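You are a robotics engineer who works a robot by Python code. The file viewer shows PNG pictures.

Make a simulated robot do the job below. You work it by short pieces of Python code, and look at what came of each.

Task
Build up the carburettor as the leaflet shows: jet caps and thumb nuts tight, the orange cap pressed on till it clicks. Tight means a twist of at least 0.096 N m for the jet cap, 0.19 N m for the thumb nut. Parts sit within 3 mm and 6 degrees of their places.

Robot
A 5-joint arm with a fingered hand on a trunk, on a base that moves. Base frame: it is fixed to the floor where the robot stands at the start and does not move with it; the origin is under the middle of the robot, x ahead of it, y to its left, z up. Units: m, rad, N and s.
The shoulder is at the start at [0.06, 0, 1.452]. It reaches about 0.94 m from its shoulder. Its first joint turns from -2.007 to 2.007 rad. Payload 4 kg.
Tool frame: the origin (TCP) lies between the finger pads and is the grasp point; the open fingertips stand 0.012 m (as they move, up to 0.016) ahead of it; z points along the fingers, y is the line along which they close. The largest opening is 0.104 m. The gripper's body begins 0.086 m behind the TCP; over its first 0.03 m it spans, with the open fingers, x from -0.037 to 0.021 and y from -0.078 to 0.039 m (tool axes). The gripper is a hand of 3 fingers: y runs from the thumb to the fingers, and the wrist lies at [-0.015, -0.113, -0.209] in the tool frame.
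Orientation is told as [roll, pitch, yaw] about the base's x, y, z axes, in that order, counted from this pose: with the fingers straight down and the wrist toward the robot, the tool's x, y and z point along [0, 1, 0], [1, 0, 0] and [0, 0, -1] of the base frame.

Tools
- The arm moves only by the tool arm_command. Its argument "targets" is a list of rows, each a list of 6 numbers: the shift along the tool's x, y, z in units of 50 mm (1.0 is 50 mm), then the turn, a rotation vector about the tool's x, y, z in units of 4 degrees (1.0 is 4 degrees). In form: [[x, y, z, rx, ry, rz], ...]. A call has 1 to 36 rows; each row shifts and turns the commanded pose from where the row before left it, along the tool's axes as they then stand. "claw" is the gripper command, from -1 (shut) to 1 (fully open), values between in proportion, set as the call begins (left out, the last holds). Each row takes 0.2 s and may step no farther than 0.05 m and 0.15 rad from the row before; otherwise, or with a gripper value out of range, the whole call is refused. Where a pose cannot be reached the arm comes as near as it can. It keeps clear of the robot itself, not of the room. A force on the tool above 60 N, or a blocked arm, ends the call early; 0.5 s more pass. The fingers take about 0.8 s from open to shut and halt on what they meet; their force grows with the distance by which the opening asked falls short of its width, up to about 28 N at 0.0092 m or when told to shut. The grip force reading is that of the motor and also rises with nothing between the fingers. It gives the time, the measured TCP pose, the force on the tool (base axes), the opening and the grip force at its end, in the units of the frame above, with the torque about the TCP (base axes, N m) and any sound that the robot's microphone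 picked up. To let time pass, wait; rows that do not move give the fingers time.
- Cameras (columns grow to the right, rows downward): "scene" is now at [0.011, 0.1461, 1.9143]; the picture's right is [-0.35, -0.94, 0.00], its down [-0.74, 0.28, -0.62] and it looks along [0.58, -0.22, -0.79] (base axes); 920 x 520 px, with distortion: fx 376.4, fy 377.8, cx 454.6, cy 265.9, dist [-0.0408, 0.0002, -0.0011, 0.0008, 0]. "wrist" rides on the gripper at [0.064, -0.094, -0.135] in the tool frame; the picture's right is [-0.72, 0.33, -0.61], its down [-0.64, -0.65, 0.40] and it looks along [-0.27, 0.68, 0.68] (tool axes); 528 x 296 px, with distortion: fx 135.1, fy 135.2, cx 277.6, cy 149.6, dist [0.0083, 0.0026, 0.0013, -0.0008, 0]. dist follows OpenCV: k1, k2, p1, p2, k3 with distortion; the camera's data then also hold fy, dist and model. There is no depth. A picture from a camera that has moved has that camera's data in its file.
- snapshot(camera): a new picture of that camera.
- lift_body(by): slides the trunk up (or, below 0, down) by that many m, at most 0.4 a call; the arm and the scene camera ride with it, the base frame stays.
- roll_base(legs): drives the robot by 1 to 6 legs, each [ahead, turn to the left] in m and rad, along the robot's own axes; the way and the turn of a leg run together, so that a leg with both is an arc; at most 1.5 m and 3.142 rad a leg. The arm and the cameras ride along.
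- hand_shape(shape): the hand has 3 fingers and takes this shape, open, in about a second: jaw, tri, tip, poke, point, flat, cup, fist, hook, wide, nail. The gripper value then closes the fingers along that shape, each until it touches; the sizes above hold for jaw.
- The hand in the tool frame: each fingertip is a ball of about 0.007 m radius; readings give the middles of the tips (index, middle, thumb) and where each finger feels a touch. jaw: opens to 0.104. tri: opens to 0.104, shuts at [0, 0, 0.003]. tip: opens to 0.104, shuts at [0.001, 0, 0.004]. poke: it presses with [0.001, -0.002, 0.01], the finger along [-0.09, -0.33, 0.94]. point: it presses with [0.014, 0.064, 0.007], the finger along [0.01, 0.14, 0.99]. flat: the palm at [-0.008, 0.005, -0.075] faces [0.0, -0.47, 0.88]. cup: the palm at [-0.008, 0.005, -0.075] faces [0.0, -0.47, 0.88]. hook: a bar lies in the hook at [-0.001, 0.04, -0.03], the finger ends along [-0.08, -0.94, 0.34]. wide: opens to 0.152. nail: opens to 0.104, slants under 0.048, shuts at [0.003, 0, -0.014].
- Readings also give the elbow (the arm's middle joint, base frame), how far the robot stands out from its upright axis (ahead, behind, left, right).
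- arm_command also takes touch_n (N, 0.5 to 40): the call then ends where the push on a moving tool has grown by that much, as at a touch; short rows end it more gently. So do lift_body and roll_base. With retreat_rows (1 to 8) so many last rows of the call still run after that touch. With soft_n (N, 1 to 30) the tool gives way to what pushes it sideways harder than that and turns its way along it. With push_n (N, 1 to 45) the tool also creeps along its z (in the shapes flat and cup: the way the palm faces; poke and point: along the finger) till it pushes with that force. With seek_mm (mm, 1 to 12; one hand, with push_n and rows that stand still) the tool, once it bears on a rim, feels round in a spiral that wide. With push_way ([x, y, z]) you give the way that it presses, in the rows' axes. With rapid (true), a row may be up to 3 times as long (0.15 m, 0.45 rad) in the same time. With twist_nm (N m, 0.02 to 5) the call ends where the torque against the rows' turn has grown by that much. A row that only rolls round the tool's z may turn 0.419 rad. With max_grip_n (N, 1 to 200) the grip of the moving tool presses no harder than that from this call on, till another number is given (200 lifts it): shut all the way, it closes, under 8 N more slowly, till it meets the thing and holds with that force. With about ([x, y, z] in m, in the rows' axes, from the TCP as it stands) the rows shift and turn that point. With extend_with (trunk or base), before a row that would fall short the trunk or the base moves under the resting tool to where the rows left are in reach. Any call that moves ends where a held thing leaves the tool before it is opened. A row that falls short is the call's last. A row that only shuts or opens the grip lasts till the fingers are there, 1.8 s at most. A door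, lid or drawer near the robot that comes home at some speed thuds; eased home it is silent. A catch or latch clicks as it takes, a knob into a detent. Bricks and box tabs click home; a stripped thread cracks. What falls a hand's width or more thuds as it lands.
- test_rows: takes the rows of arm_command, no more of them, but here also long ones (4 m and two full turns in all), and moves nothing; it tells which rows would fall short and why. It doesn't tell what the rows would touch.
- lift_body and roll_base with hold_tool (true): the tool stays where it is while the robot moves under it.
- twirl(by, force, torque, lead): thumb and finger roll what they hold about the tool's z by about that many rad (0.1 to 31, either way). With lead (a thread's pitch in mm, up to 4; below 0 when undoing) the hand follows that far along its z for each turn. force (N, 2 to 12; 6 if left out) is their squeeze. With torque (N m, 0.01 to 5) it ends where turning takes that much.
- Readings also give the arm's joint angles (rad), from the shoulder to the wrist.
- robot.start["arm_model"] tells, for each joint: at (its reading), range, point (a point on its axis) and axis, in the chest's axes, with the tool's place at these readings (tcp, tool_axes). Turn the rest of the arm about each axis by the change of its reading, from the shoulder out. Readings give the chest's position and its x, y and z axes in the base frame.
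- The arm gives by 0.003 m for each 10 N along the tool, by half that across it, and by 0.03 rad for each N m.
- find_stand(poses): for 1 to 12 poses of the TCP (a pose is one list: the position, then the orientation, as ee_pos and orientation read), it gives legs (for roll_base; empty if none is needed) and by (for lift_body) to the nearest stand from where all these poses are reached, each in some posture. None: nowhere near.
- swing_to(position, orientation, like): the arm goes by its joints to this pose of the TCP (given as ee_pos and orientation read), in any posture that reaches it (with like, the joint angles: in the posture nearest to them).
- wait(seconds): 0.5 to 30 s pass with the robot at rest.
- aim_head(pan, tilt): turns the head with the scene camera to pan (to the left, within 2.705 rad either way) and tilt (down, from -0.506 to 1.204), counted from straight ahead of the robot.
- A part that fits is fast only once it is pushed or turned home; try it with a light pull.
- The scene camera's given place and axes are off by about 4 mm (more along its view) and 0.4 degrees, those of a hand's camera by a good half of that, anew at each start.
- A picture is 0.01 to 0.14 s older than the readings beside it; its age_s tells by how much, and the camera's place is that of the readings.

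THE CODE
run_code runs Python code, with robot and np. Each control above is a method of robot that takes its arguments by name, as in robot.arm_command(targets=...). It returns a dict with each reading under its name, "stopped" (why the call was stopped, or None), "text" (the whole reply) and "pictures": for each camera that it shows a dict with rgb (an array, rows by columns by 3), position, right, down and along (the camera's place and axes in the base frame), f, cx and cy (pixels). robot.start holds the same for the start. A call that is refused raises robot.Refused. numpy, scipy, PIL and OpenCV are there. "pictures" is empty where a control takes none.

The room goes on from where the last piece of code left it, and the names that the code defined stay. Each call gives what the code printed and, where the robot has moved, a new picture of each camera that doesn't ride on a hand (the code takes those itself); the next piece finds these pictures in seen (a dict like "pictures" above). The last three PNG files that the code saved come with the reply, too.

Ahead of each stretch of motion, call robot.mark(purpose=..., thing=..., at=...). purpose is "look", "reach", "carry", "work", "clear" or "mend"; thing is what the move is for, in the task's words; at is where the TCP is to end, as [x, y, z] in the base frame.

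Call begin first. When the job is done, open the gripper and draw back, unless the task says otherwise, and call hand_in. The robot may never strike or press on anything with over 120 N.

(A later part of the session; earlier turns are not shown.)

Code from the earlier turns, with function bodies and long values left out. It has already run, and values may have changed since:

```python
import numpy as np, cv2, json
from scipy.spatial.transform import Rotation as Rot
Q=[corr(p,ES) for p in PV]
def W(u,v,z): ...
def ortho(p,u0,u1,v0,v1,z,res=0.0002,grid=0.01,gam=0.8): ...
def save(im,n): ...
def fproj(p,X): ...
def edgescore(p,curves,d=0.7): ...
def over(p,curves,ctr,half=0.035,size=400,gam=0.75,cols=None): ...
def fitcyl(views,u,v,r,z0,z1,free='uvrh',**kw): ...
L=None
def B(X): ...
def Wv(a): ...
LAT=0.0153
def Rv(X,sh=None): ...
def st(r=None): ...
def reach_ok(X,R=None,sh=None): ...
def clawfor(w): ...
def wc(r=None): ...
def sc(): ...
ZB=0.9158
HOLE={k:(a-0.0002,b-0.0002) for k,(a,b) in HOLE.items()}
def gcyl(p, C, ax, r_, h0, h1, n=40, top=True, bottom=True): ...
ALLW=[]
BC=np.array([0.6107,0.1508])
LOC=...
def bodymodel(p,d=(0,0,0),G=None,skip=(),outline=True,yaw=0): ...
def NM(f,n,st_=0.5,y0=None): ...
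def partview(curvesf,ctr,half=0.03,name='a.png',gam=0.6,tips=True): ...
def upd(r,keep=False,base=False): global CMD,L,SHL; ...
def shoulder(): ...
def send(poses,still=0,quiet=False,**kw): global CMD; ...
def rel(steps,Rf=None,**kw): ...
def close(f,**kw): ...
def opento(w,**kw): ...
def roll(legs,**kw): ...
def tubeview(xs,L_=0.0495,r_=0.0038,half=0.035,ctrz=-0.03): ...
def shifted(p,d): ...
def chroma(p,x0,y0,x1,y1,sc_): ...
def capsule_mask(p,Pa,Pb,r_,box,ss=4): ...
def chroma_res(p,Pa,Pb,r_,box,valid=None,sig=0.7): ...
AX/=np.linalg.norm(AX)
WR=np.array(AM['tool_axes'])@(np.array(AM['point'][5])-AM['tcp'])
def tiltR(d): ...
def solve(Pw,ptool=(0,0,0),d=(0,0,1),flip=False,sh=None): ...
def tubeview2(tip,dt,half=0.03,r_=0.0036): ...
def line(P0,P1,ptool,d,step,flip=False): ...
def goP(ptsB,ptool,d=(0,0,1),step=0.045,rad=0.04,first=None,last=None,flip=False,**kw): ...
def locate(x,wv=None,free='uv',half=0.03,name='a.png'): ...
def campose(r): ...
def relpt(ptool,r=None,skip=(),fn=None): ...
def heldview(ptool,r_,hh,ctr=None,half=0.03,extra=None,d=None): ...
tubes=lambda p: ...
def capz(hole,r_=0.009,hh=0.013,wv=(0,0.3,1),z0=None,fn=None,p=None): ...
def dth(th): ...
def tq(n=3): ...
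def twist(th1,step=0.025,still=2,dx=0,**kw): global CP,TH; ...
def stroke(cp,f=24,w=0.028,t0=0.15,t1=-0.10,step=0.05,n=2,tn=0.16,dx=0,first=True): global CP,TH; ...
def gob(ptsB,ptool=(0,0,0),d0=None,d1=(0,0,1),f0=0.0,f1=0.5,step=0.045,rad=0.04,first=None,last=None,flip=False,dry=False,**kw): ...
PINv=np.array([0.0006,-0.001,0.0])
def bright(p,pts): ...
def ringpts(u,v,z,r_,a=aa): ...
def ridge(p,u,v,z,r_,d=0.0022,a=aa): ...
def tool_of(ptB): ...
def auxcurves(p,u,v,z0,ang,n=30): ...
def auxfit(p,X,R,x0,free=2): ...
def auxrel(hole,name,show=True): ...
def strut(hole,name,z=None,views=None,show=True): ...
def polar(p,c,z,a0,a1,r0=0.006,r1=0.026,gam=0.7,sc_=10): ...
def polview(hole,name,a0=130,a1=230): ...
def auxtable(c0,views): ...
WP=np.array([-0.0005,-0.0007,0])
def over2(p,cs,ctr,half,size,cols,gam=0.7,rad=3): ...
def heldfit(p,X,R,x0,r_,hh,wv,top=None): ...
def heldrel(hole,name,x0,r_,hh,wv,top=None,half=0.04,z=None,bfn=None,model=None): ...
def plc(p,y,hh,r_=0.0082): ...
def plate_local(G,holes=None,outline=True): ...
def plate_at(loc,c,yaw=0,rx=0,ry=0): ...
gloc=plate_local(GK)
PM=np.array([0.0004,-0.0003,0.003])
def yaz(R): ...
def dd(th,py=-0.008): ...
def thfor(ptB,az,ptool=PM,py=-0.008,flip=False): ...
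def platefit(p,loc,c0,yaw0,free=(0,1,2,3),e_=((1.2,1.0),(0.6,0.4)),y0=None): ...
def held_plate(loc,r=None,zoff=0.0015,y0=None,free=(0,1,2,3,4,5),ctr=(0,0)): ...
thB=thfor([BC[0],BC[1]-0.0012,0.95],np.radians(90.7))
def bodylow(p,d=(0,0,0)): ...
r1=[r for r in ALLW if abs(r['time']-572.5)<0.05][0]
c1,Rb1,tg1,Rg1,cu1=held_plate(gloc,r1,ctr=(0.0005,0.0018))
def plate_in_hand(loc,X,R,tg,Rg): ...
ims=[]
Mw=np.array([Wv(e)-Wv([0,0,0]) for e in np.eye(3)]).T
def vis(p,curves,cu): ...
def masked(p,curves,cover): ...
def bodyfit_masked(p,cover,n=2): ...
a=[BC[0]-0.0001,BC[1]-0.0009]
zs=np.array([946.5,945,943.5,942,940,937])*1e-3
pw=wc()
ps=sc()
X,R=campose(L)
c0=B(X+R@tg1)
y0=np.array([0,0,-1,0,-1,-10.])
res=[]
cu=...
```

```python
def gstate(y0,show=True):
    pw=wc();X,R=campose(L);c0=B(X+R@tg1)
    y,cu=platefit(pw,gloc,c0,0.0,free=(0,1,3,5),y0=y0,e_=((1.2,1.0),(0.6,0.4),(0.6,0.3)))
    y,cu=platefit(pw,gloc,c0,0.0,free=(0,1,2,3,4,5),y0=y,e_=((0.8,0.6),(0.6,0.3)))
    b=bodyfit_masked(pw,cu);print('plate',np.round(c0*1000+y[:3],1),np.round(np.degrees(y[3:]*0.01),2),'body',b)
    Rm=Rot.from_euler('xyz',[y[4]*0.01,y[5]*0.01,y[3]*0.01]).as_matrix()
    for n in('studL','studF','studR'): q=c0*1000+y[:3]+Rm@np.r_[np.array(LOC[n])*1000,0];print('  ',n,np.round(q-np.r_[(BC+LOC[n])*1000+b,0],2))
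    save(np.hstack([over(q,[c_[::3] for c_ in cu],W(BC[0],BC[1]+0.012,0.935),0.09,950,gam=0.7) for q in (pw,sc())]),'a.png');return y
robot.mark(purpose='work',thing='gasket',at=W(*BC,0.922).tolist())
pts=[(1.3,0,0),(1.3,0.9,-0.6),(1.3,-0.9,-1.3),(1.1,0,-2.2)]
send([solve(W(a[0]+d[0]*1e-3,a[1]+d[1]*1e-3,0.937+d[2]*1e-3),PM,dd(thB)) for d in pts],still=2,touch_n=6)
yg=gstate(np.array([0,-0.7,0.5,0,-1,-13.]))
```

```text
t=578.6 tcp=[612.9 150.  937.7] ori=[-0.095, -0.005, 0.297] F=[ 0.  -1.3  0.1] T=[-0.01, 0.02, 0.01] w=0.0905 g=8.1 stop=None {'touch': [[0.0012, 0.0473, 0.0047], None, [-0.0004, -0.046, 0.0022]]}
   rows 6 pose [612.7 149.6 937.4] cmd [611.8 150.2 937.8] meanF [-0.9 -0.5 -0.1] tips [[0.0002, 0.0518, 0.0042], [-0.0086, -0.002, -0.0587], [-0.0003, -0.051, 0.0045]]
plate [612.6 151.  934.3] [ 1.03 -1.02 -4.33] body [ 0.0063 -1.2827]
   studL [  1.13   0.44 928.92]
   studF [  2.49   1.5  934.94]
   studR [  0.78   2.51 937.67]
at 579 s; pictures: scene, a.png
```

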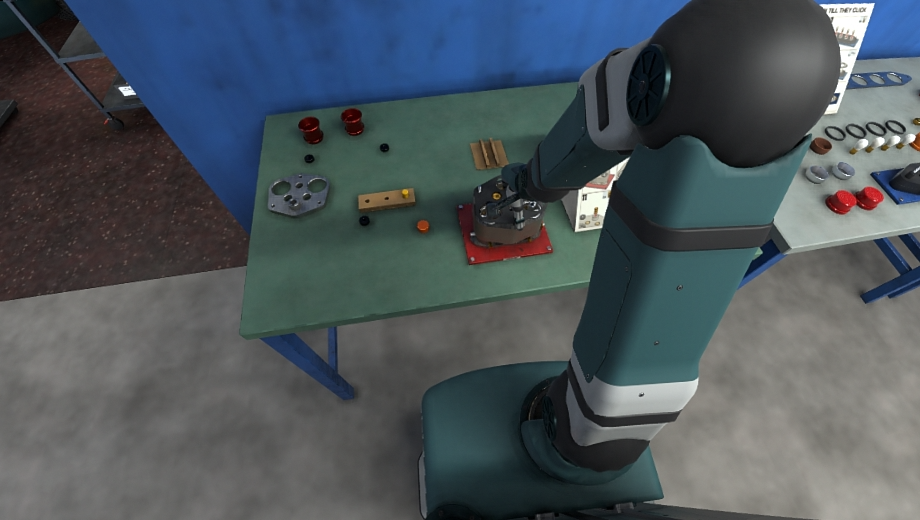

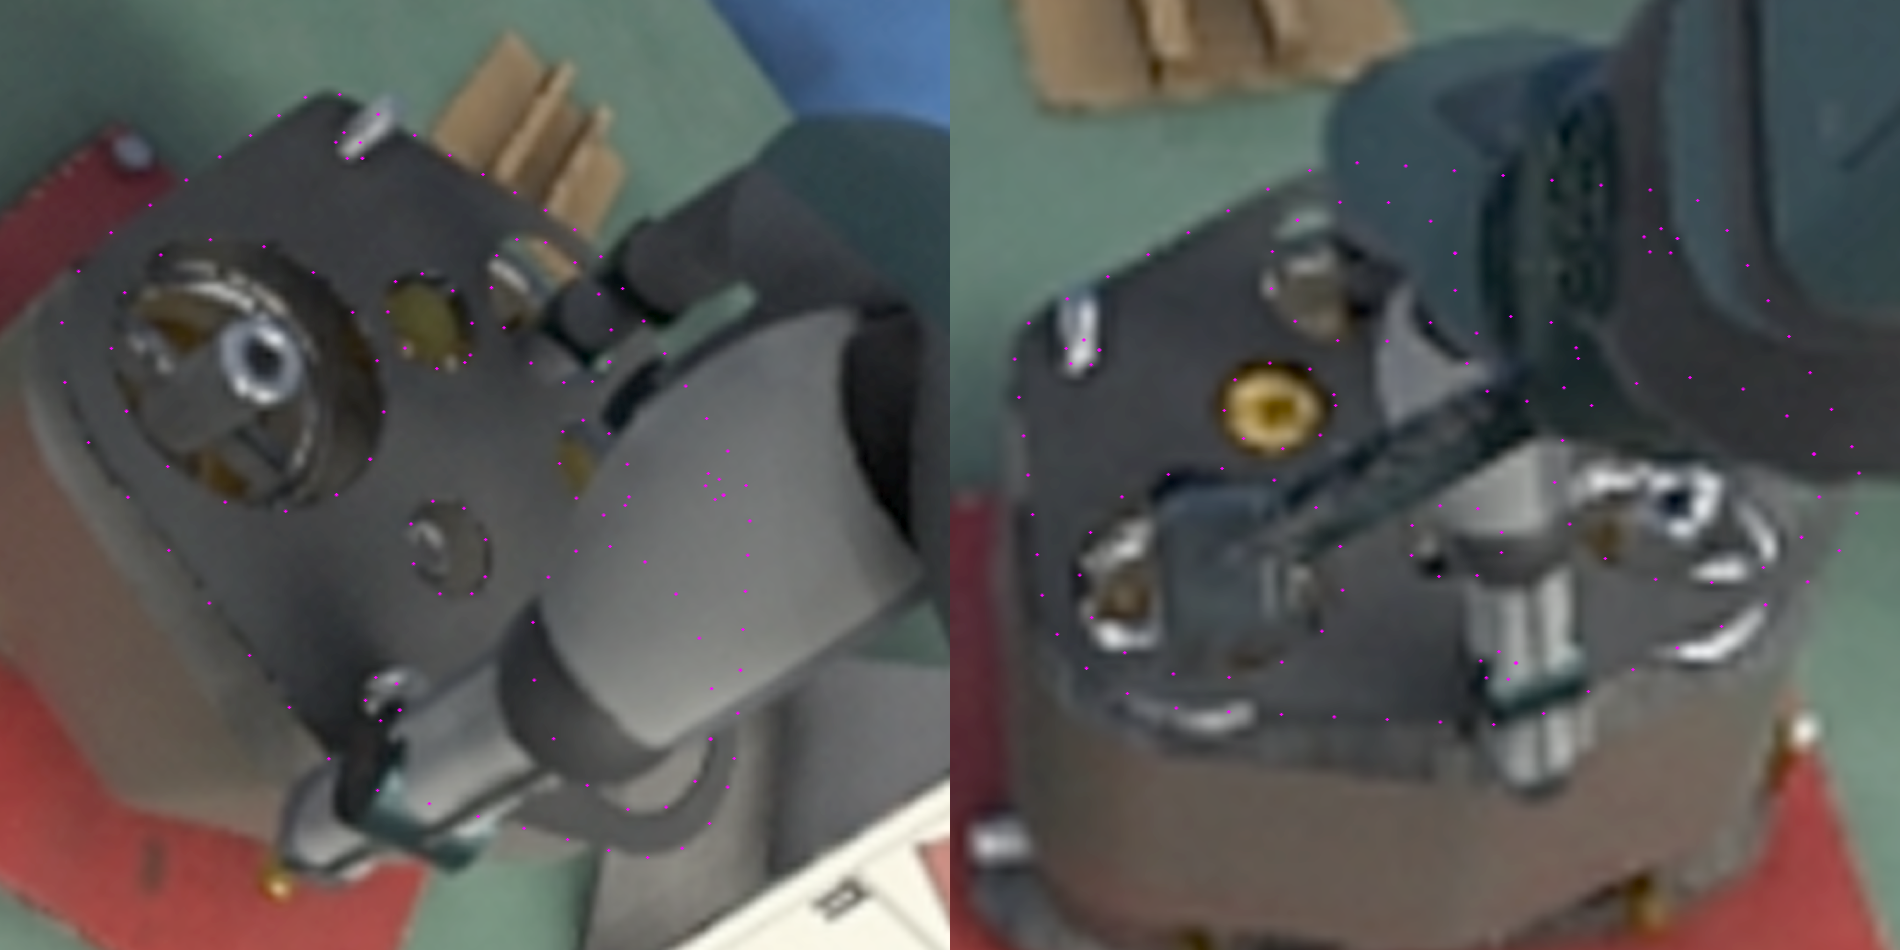

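```python
robot.mark(purpose='carry',thing='gasket',at=W(*BC,0.922).tolist())
zs=np.array([932.5,930,927.5,925,923,921,919.5])*1e-3
send([solve(W(a[0]+0.0001,a[1],z),PM,dd(thB)) for z in zs],touch_n=3)
yg=gstate(np.array([0,-0.7,0.0,0,-1,-4.]))
```

```text
t=580.5 tcp=[611.3 150.3 923.4] ori=[-0.095, -0.006, 0.298] F=[-0.  -0.8 -1.3] T=[0.0, 0.02, 0.0] w=0.0906 g=7.5 stop=None {'touch': [[-0.0001, 0.0464, 0.0049], None, [0.0007, -0.0449, 0.0015]]}
   rows 7 pose [611.7 151.  923.4] cmd [610.8 150.2 922.5] meanF  tips [[0.0002, 0.0518, 0.0042], [-0.0086, -0.002, -0.0587], [-0.0003, -0.051, 0.0045]]
plate [613.  152.9 920.1] [ 1.54 -0.6  -0.17] body [1.3491 2.1076]
   studL [ -0.61  -1.58 919.28]
   studF [  1.84   0.02 920.42]
   studR [ -0.66   1.54 919.63]
at 581 s; pictures: scene, a.png
```

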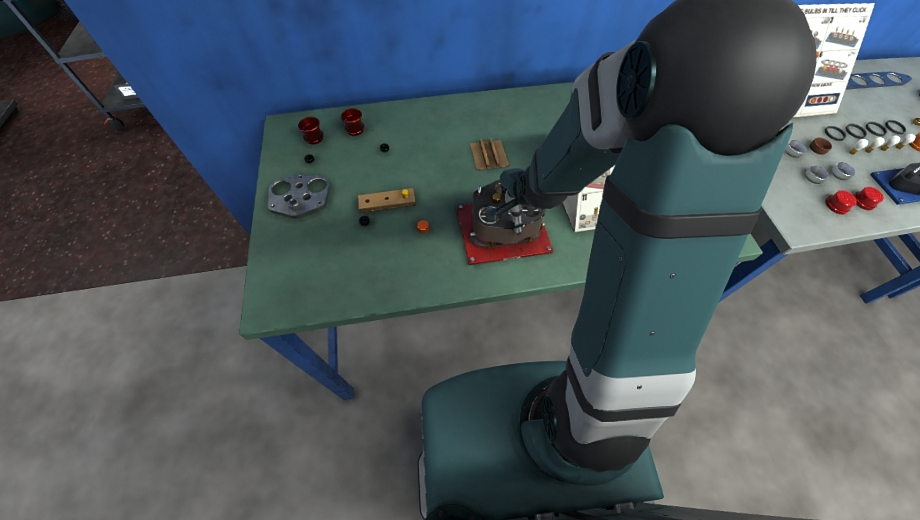

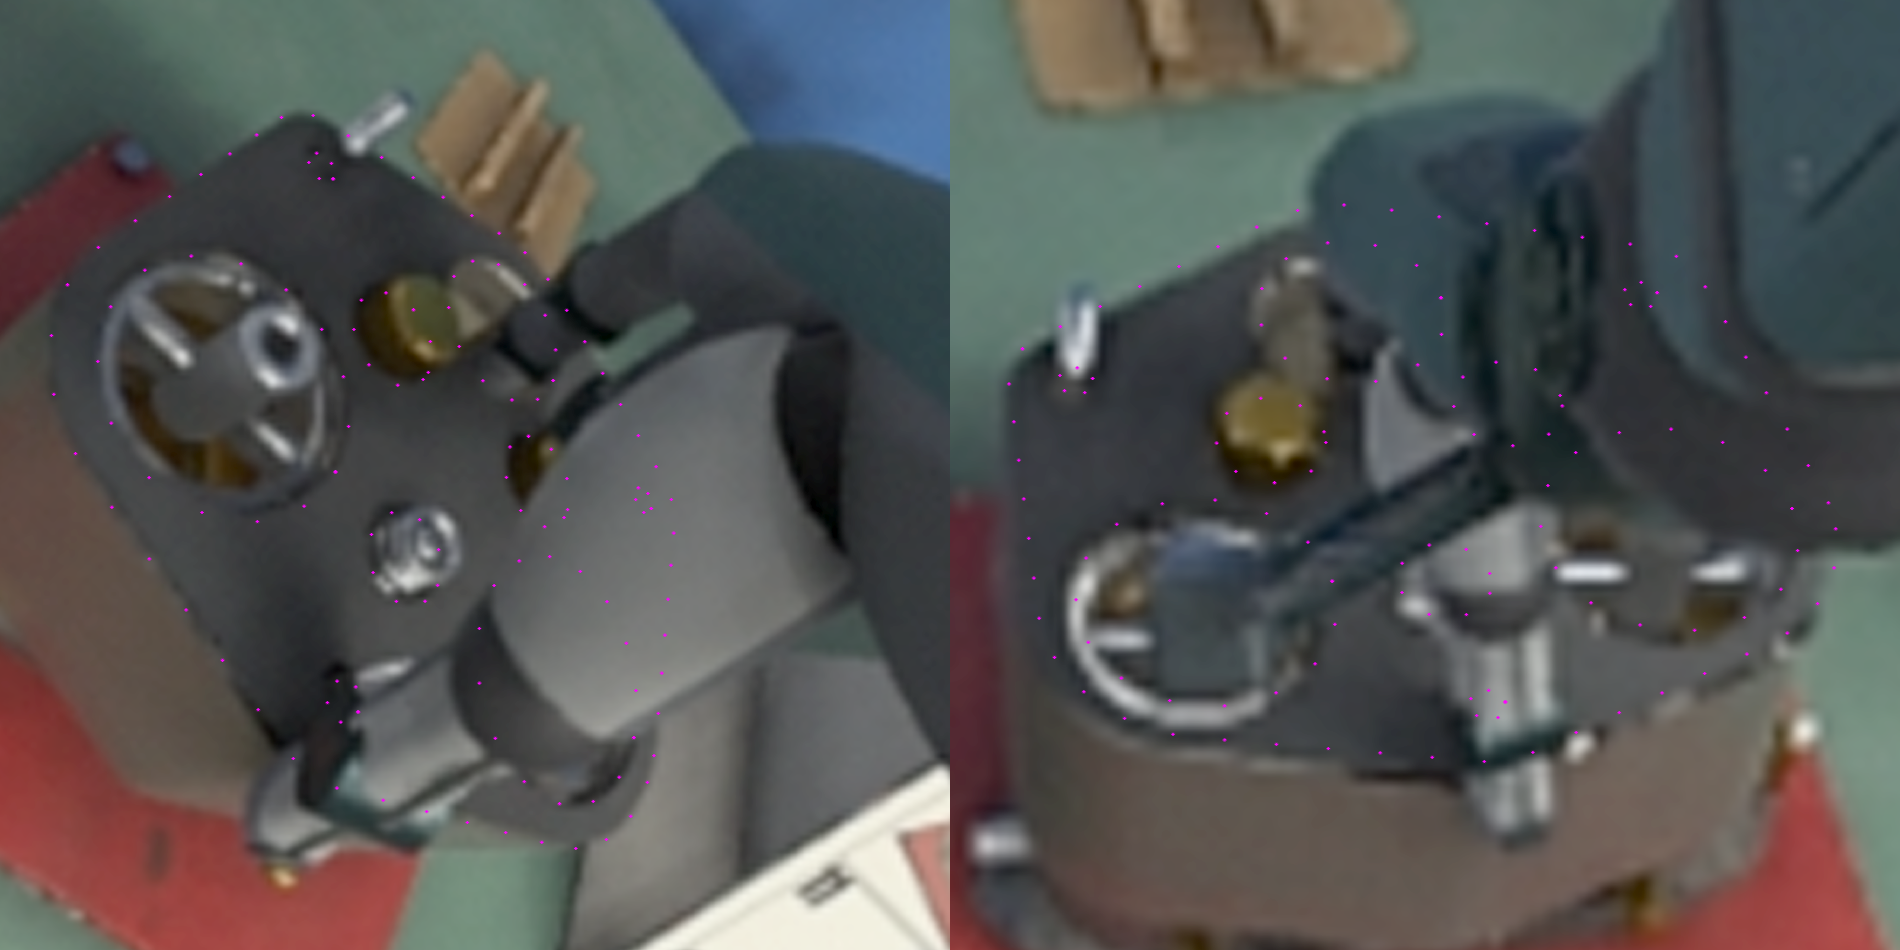

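```python
robot.mark(purpose='clear',thing='gasket',at=W(*BC,0.975).tolist())
send([solve(W(a[0]+0.0001,a[1]-0.0012,0.9190),PM,dd(thB))],still=3,claw=clawfor(0.098))
goP([[a[0],a[1]-0.0012,0.972]],PM,d=dd(thB),first=0.006,step=0.025,touch_n=4)
save(np.hstack([over(q,[c_[::3] for c_ in plate_at(gloc,np.r_[BC,ZB+0.001])],W(BC[0],BC[1]+0.012,0.92),0.09,950,gam=0.7) for q in (wc(),sc())]),'a.png')
```

```text
t=581.8 tcp=[611.4 150.2 922.7] ori=[-0.095, -0.006, 0.298] F=[ 1.3  1.1 -0.4] T=[0.02, 0.03, 0.03] w=0.0949 g=0.1 stop=None 
   rows 4 pose [610.9 149.5 922.6] cmd [610.8 149.  922. ] meanF [-0.3  0.   0.1] tips [[0.0001, 0.0553, 0.0034], [-0.0089, -0.0036, -0.0504], [0.0004, -0.0543, 0.0033]]
t=584.4 tcp=[610.1 148.3 975.1] ori=[-0.096, -0.005, 0.3] F=[-0.4  0.   0.3] T=[0.03, 0.01, 0.02] w=0.095 g=0.1 stop=None 
   rows 4 pose [610.1 148.1 974.6] cmd [610.7 149.  975. ] meanF  tips [[0.0001, 0.0553, 0.0034], [-0.0088, -0.0044, -0.0475], [-0.0002, -0.0568, 0.0016]]
at 584 s; pictures: scene, a.png
```

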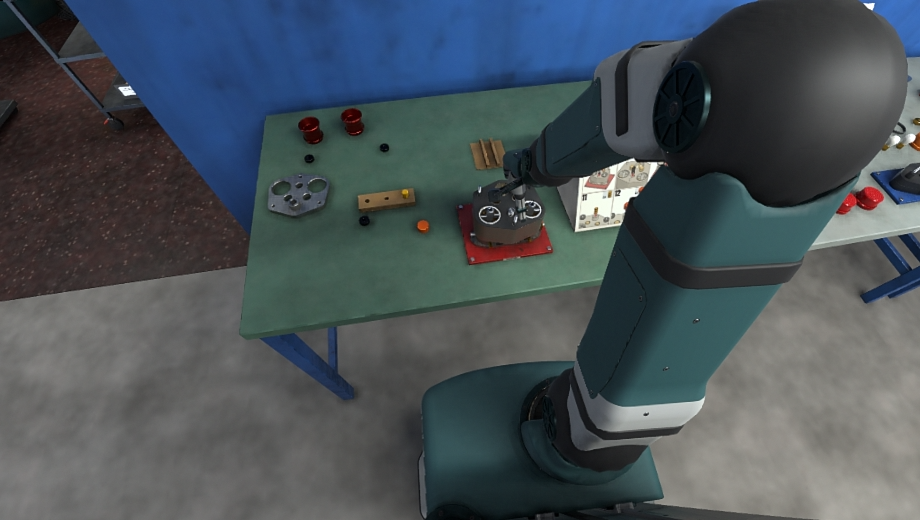

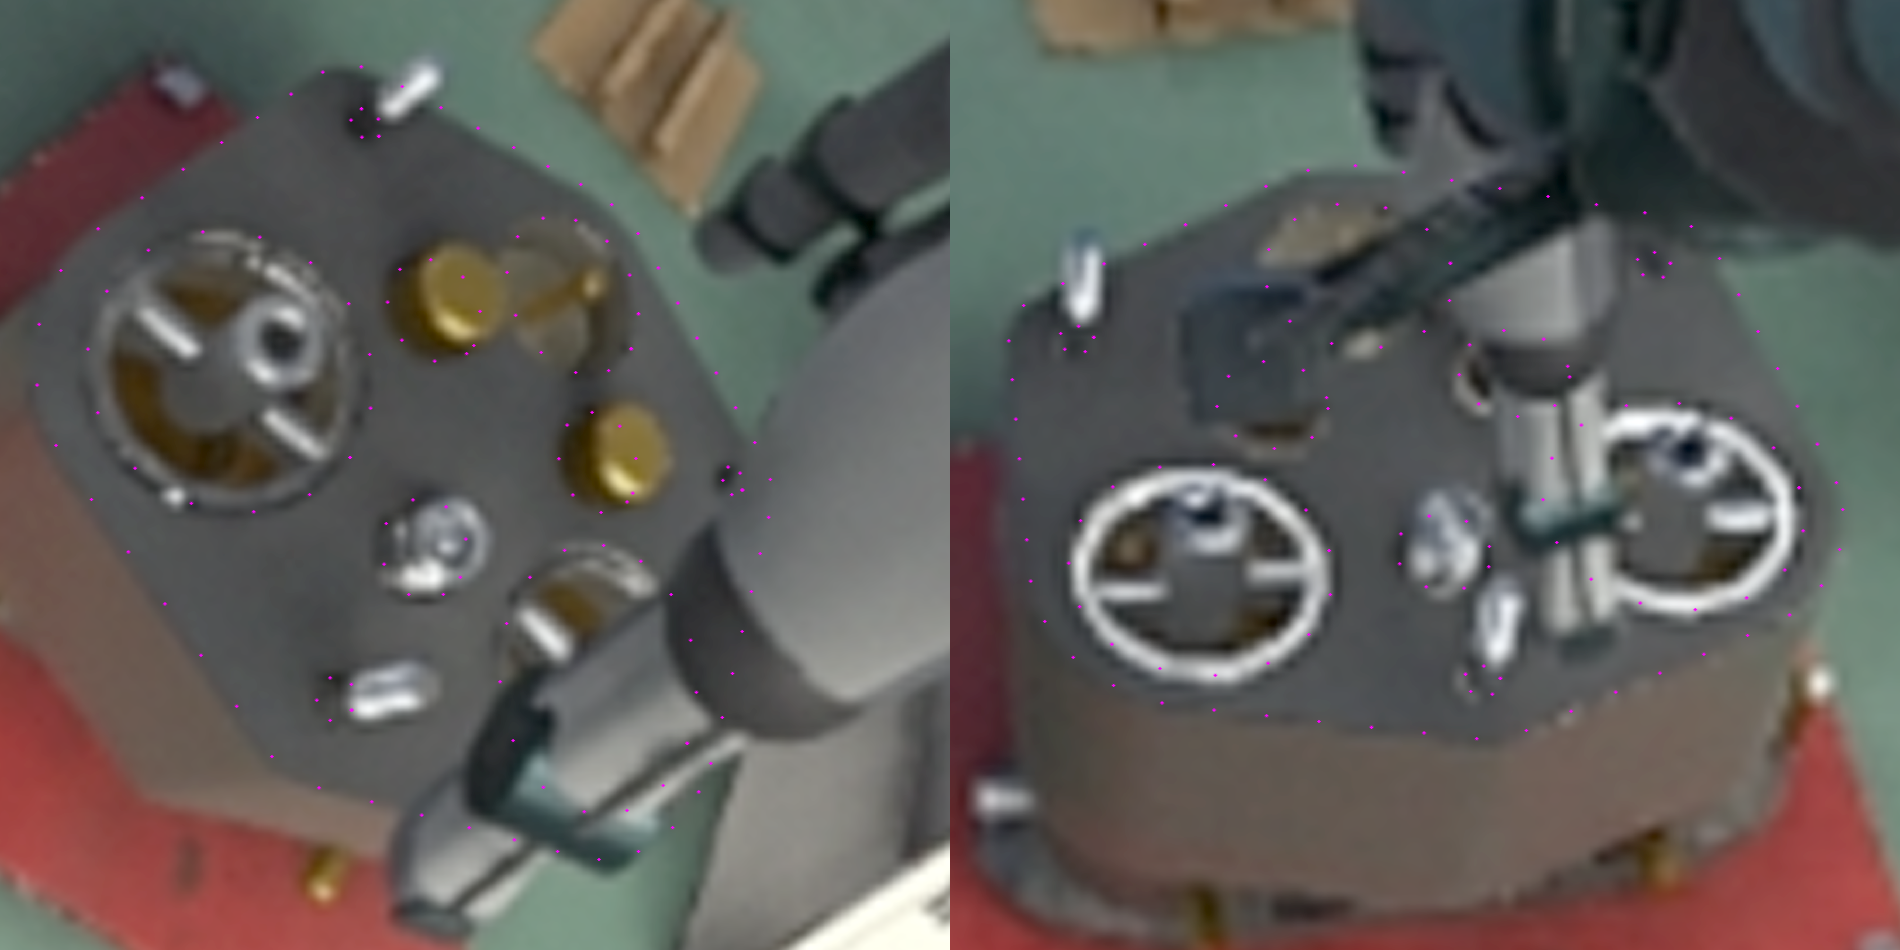

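```python
ps=sc()
save(np.vstack([np.hstack([ortho(q,0.03,0.21,0.275,0.455,0.832,res=0.0003,gam=0.8) for q in (ps,Q[1],Q[3])]),np.hstack([over(q,[],W(0.118,0.36,0.832),0.1,600,gam=0.8) for q in (Q[0],Q[2],Q[3])])]),'a.png')
am=robot.start['arm_model'];print(am if not isinstance(am,dict) else {k:v for k,v in am.items()})
print(L['joint angles'],WR,AX,LAT)
```

```text
{'at': [1.19258, 1.19223, 0.0, 2.54504, 0.0, -1.24145, 0.00628], 'range': [[-1.95477, 1.95477], [-0.31416, 2.70526], [0.0, 0.0], [0.03491, 2.56563], [0.0, 0.0], [-2.00713, 2.00713], [-3.00197, 3.00197]], 'point': [[0.06, 0.0, -0.1], [0.06, 0.0, 0.0], [0.0949, -0.0879, 0.0377], [0.1815, -0.3059, 0.0907], [0.1695, -0.2754, -0.0242], [0.1195, -0.1497, -0.2238], [0.135, -0.1888, -0.2797]], 'axis': [[0.0, 0.0, -1.0], [0.9293, 0.3693, 0.0], [0.0, 0.0, 0.0], [0.9293, 0.3693, 0.0], [0.0, 0.0, 0.0], [0.9293, 0.3693, 0.0], [0.2222, -0.5593, -0.7986]], 'slides': [False, False, False, False, False, False, False], 'tcp': [0.1756, -0.2495, -0.4329], 'tool_axes': [[0.9311, 0.3647, 0.0037], [0.3647, -0.9311, 0.0], [0.0035, 0.0014, -1.0]]}
[0.035, 0.175, 0.0, 2.351, 0.0, -0.042, -0.155] [-0.0151 -0.1134 -0.2092] [-0.      0.6018  0.7986] 0.0153
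at 584 s; pictures: a.png
```

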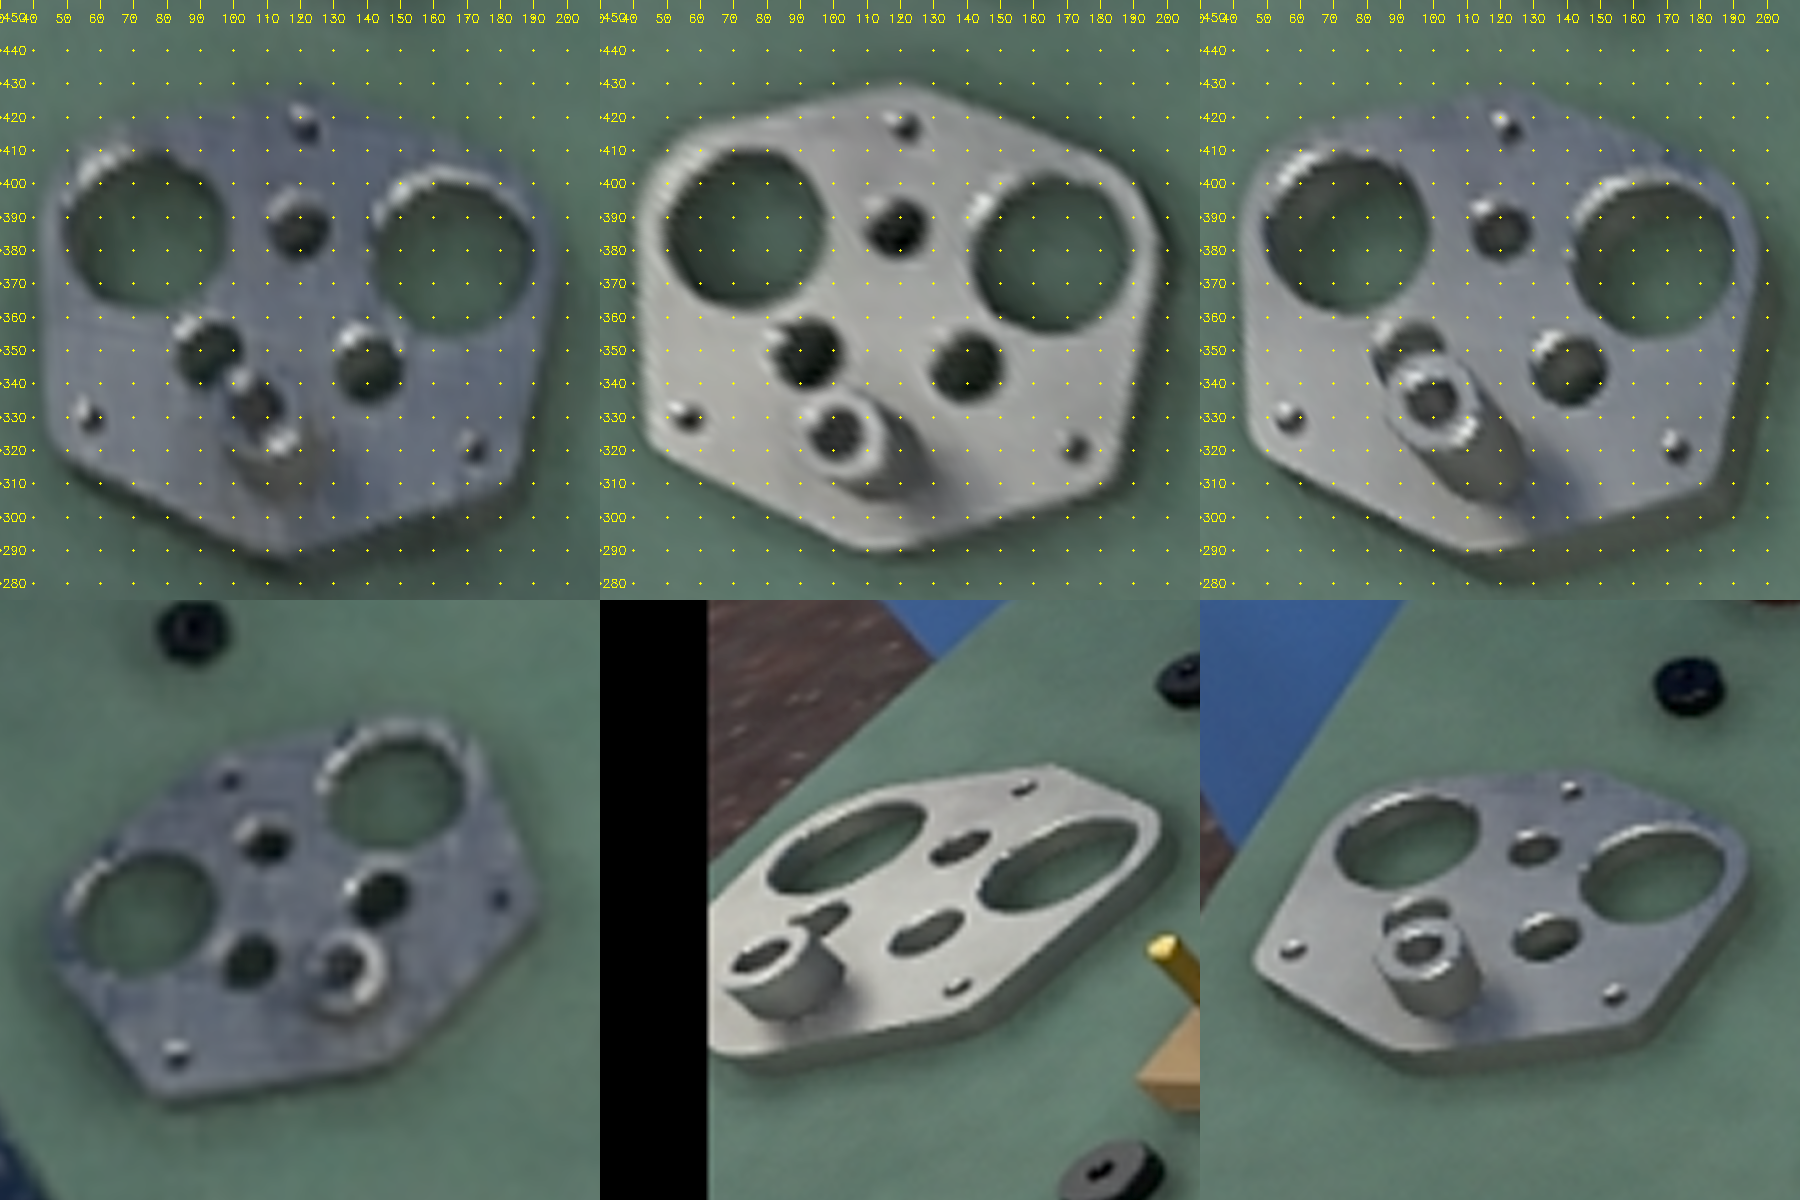

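```python
CV=dict(bar=0.0248,jet=0.0112,pump=0.0094,bowl=0.013,stud=0.004,rb=0.032,rs=0.013,rw=0.028)
CH=['barL','barR','jetL','jetR','pump','studL','studR','studF']
cloc=plate_local(CV,CH)
c0=np.array([0.1192,0.3833,0.832]);yw0=np.radians(175.3);vs=[ps,Q[1],Q[3],Q[4]]
y=np.zeros(4)
for e,s_ in((1.2,1.0),(0.6,0.4)): y=NM(lambda y:-sum(edgescore(q,plate_at(cloc,c0+y[:3]*1e-3,yw0+y[3]*0.01),e) for q in vs),4,s_,y)
C0=c0+y[:3]*1e-3;CY=yw0+y[3]*0.01;print(C0*1000,np.degrees(CY))
def boss_of(c,yaw): return np.array(c[:2])+0.065*np.array([-np.sin(yaw),np.cos(yaw)])
BO=boss_of(C0,CY);print(BO)
for q in vs[1:]:
    print(fitcyl([q],*BO,0.013,C0[2],0.85,free='uvrh',bottom=False)*1000)
def covercurves(q,c,yaw,rx=0,ry=0,th=0.010,hb=0.018):
    cu=plate_at(cloc,c,yaw,rx,ry);Rm=Rot.from_euler('xyz',[rx,ry,yaw]).as_matrix();b=np.array(c)+Rm@[0,0.065,0];n=Wv(Rm[:,2])-Wv([0,0,0])
    return cu+gcyl(q,Wv(b),n,0.013,0,hb,n=30)
save(np.hstack([over(q,covercurves(q,C0,CY)+plate_at(cloc[-1:],C0-[0,0,0.010],CY),Wv(C0+[0,-0.02,0]),0.095,950,gam=0.8) for q in (Q[1],Q[3])]),'a.png')
print(np.degrees(yaz(Rv(W(*BO,0.848)))),np.degrees(yaz(Rv(W(*HOLE['bowl'],0.95)))),reach_ok(W(*BO,0.848)))
```

```text
[118.8134 382.9623 830.2642] 175.28742052898625
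[0.1135 0.3182]
[112.6982 323.2874  11.3015 830.2642 846.4469]
[114.3488 316.5514  13.7866 830.2642 849.8084]
[113.3527 319.6478  13.5033 830.2642 846.2193]
125.63845204117892 83.87142114577307 None
at 584 s; pictures: a.png
```

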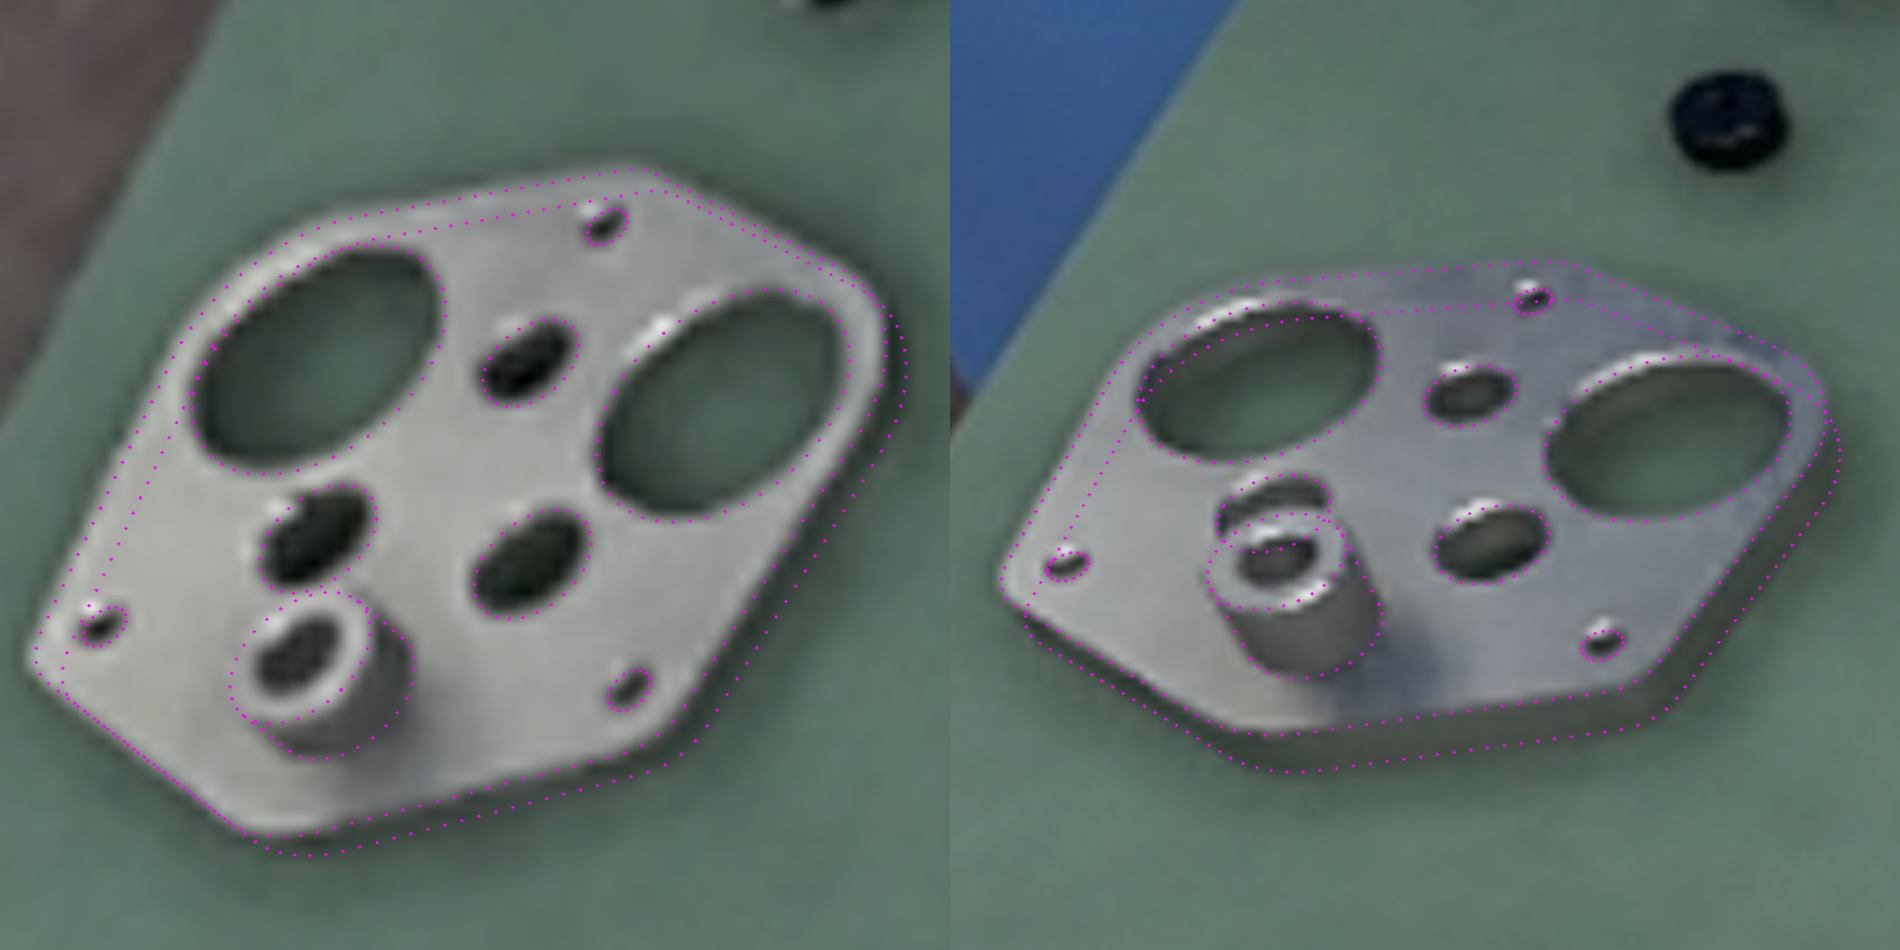

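```python
BO=np.array([0.1136,0.3182])
robot.mark(purpose='reach',thing='cover',at=W(*BO,0.846).tolist())
gob([[0.50,0.185,0.975],[0.15,0.305,0.905],[*BO,0.867]],PINv,f0=0.05,f1=0.6,rad=0.03,first=0.015,claw=clawfor(0.042),still=1)
def coverfit(p,c,yaw,free=(0,1,3),y0=None,e_=((1.2,1.0),(0.6,0.4))):
    y,cu=platefit(p,cloc,c,yaw,free=free,y0=y0,e_=e_);return c+y[:3]*1e-3,yaw+y[3]*0.01,y
cw,yw,y=coverfit(wc(),C0,CY);bo=boss_of(cw,yw);t,onb=tool_of([*bo,0.843]);print(y,bo,t*1000,onb*1000)
partview(lambda q:covercurves(q,cw,yw),C0+[0,-0.02,0],0.09)
```

```text
t=587.5 tcp=[113.6 319.8 866.6] ori=[0.003, 0.002, 0.902] F=[-0.1  0.1 -0.9] T=[0.01, 0.0, 0.02] w=0.0415 g=0.1 stop=None 
   rows 15 pose [114.  319.7 866.2] cmd [113.5 319.4 867. ] meanF  tips [[-0.0001, 0.0281, 0.0044], [-0.0088, -0.0044, -0.0475], [-0.0003, -0.0291, 0.0033]]
[0.8334 1.8517 0.     0.3246 0.     0.    ] [0.1145 0.32  ] [-0.4217  0.3539 22.7261] [113.6425 319.8956 844.2739]
at 588 s; pictures: scene, a.png
```

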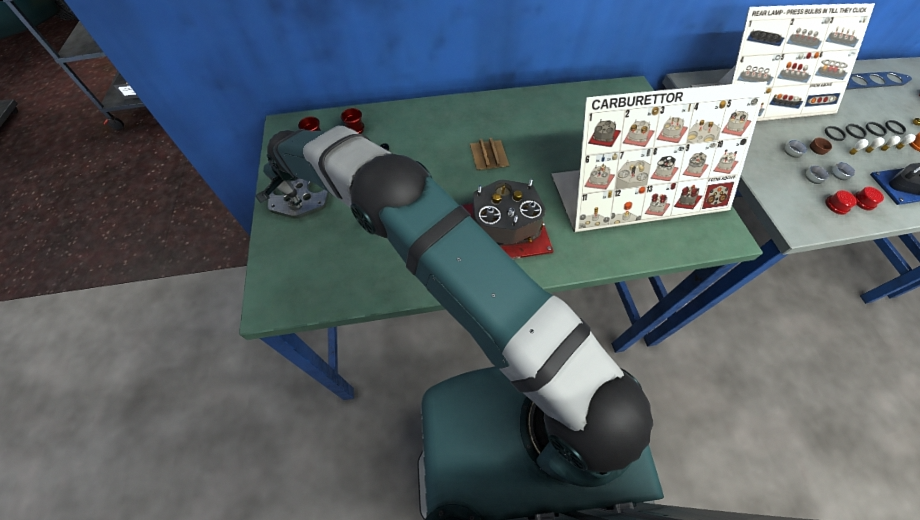

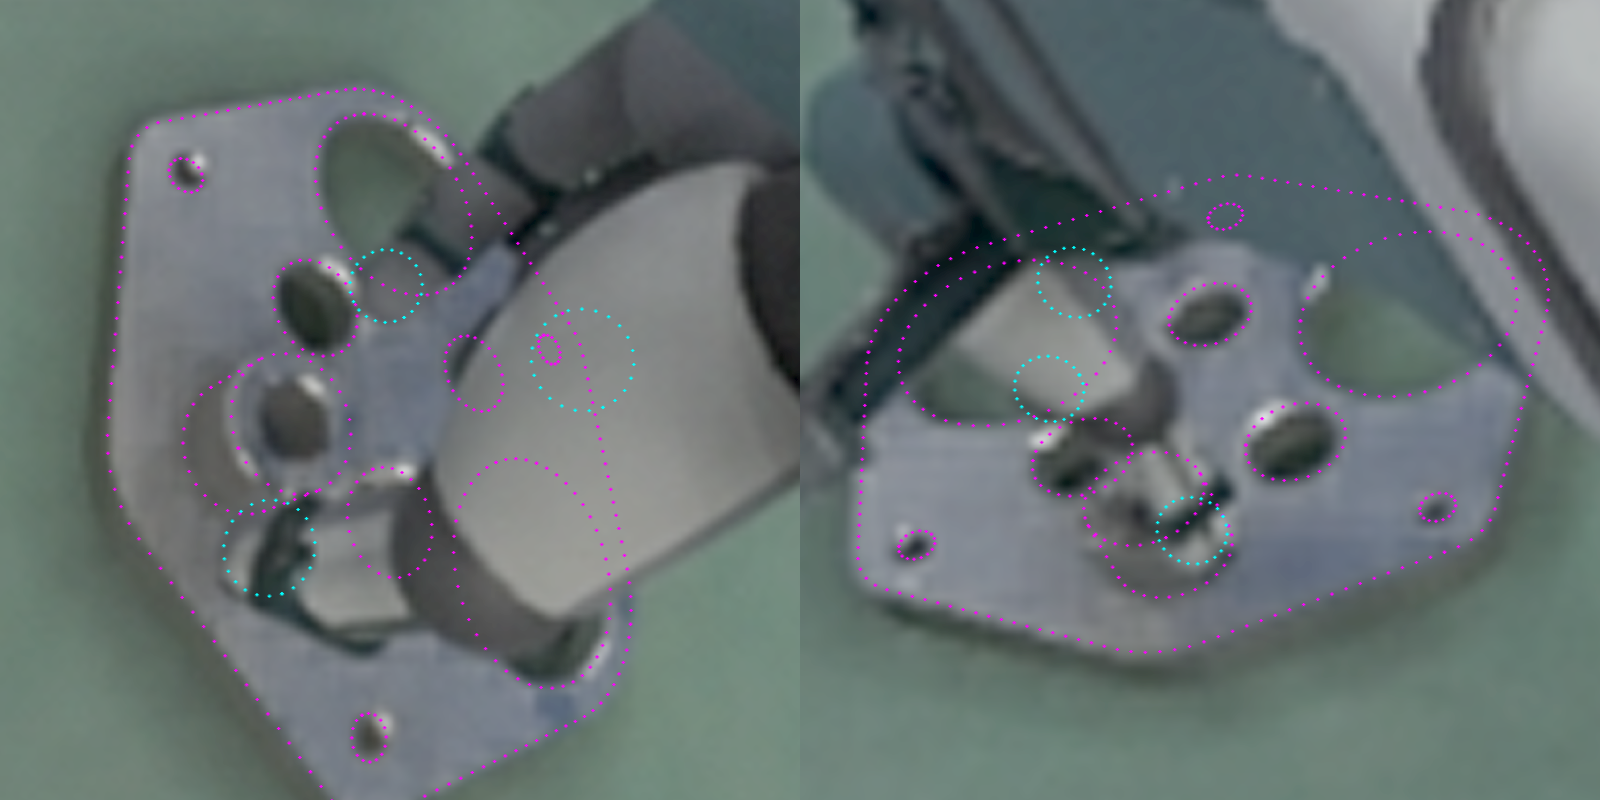

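```python
goP([[0.1137,0.3192,0.8465]],WP,step=0.012,touch_n=3)
robot.mark(purpose='work',thing='cover',at=W(*BO,0.846).tolist())
close(10)
r=upd(robot.twirl(by=0.9,force=10));st()
def coversearch(p,bo,yaws):
    S=[]
    for yw in yaws:
        c=np.r_[bo-0.065*np.array([-np.sin(yw),np.cos(yw)]),C0[2]];S.append(edgescore(p,plate_at(cloc,c,yw),1.5))
    yw=yaws[int(np.argmax(S))];c=np.r_[bo-0.065*np.array([-np.sin(yw),np.cos(yw)]),C0[2]]
    return coverfit(p,c,yw,e_=((1.5,1.5),(1.0,0.8),(0.6,0.4)))
def covernow():
    X,R=campose(L);bo=B(X+R@WP)[:2];cw,yw,y=coversearch(wc(),bo,np.radians(np.arange(-10,185,2.)))
    t,_=tool_of([*boss_of(cw,yw),0.843]);print('cover',cw*1000,np.degrees(yw),'rel hand',np.degrees(yw+np.pi/2-yaz(R)),'boss in tool',t*1000)
    partview(lambda q:covercurves(q,cw,yw),np.r_[(cw[:2]+boss_of(cw,yw))/2,0.83],0.11);return cw,yw
cw,yw=covernow()
```

```text
t=588.9 tcp=[113.7 320.3 846.3] ori=[0.003, 0.001, 0.902] F=[-0.1  0.  -0.6] T=[0.0, 0.01, 0.01] w=0.0415 g=0.1 stop=None 
   rows 4 pose [113.8 319.7 846.2] cmd [112.9 319.5 846.5] meanF  tips [[-0.0001, 0.0281, 0.0044], [-0.0088, -0.0044, -0.0475], [-0.0003, -0.0291, 0.0033]]
t=590.4 tcp=[113.1 320.3 845.1] ori=[0.003, 0.003, 0.902] F=[ 1.5 -0.4  0. ] T=[-0.02, 0.0, -0.04] w=0.0226 g=9.8 stop=None {'touch': [[0.0014, 0.0129, 0.0036], None, [0.0007, -0.0151, 0.0034]]}
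   rows 1 pose [114.3 320.3 844.9] cmd [112.9 319.5 846.5] meanF [ 0.4 -0.1  0.2] tips [[0.0002, 0.0149, 0.003], [-0.0093, -0.0031, -0.0521], [0.001, -0.0191, 0.0032]]
t=597.3 tcp=[112.8 320.6 845.5] ori=[-0.001, 0.001, 0.902] F=[-0.4  0.4 -0.3] T=[-0.01, -0.01, 0.01] w=0.0296 g=0.1 stop=None {'touch': [[0.0068, 0.0129, 0.0041], None, None], 'fingers rolled': 0.873, 'strokes': 3}
cover [148.4305 375.8893 830.2642] 148.5910642852453 rel hand 113.14378675509825 boss in tool [0.4096 0.207  2.0871]
at 597 s; pictures: scene, a.png
```

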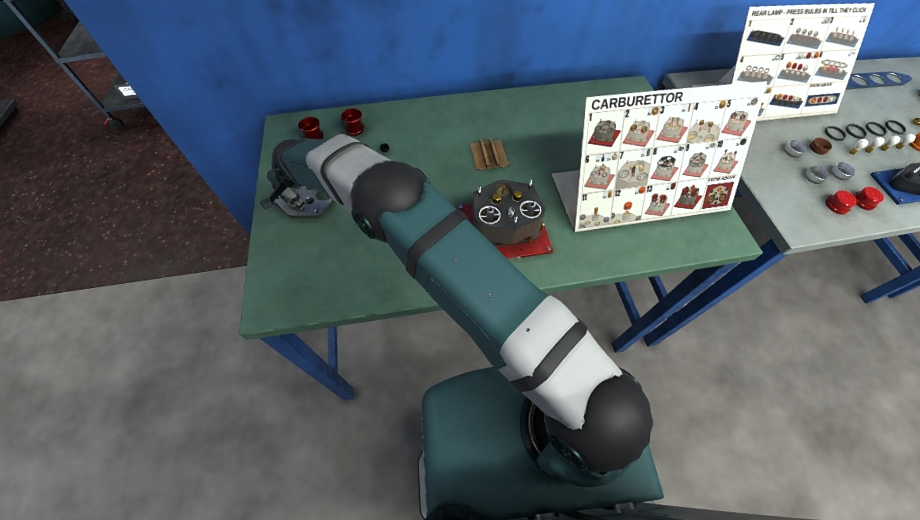

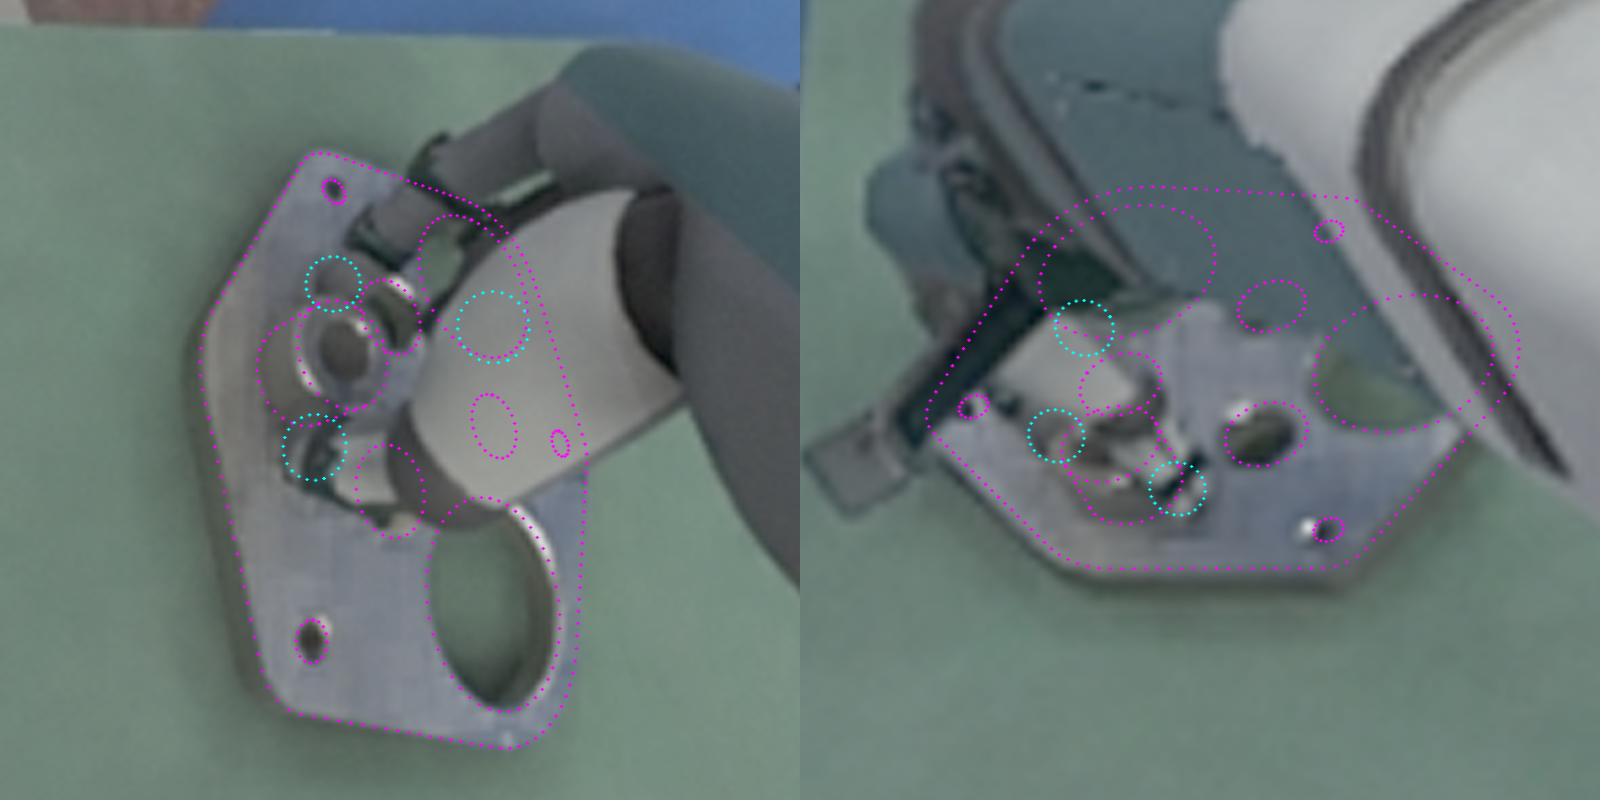

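```python
r=upd(robot.twirl(by=2.7,force=10));st()
cw,yw=covernow()
```

```text
t=610.4 tcp=[112.7 319.9 845.5] ori=[-0.001, 0.001, 0.904] F=[0.5 0.7 0.4] T=[0.02, 0.01, 0.0] w=0.031 g=0.1 stop=it turns too hard, or the strokes slip, at about 0.75 N m {'fingers rolled': 2.112, 'strokes': 5}
cover [175.2331 342.3714 830.2642] 106.2452357185332 rel hand 70.71114309297124 boss in tool [-1.8061  3.2386  2.926 ]
at 610 s; pictures: scene, a.png
```

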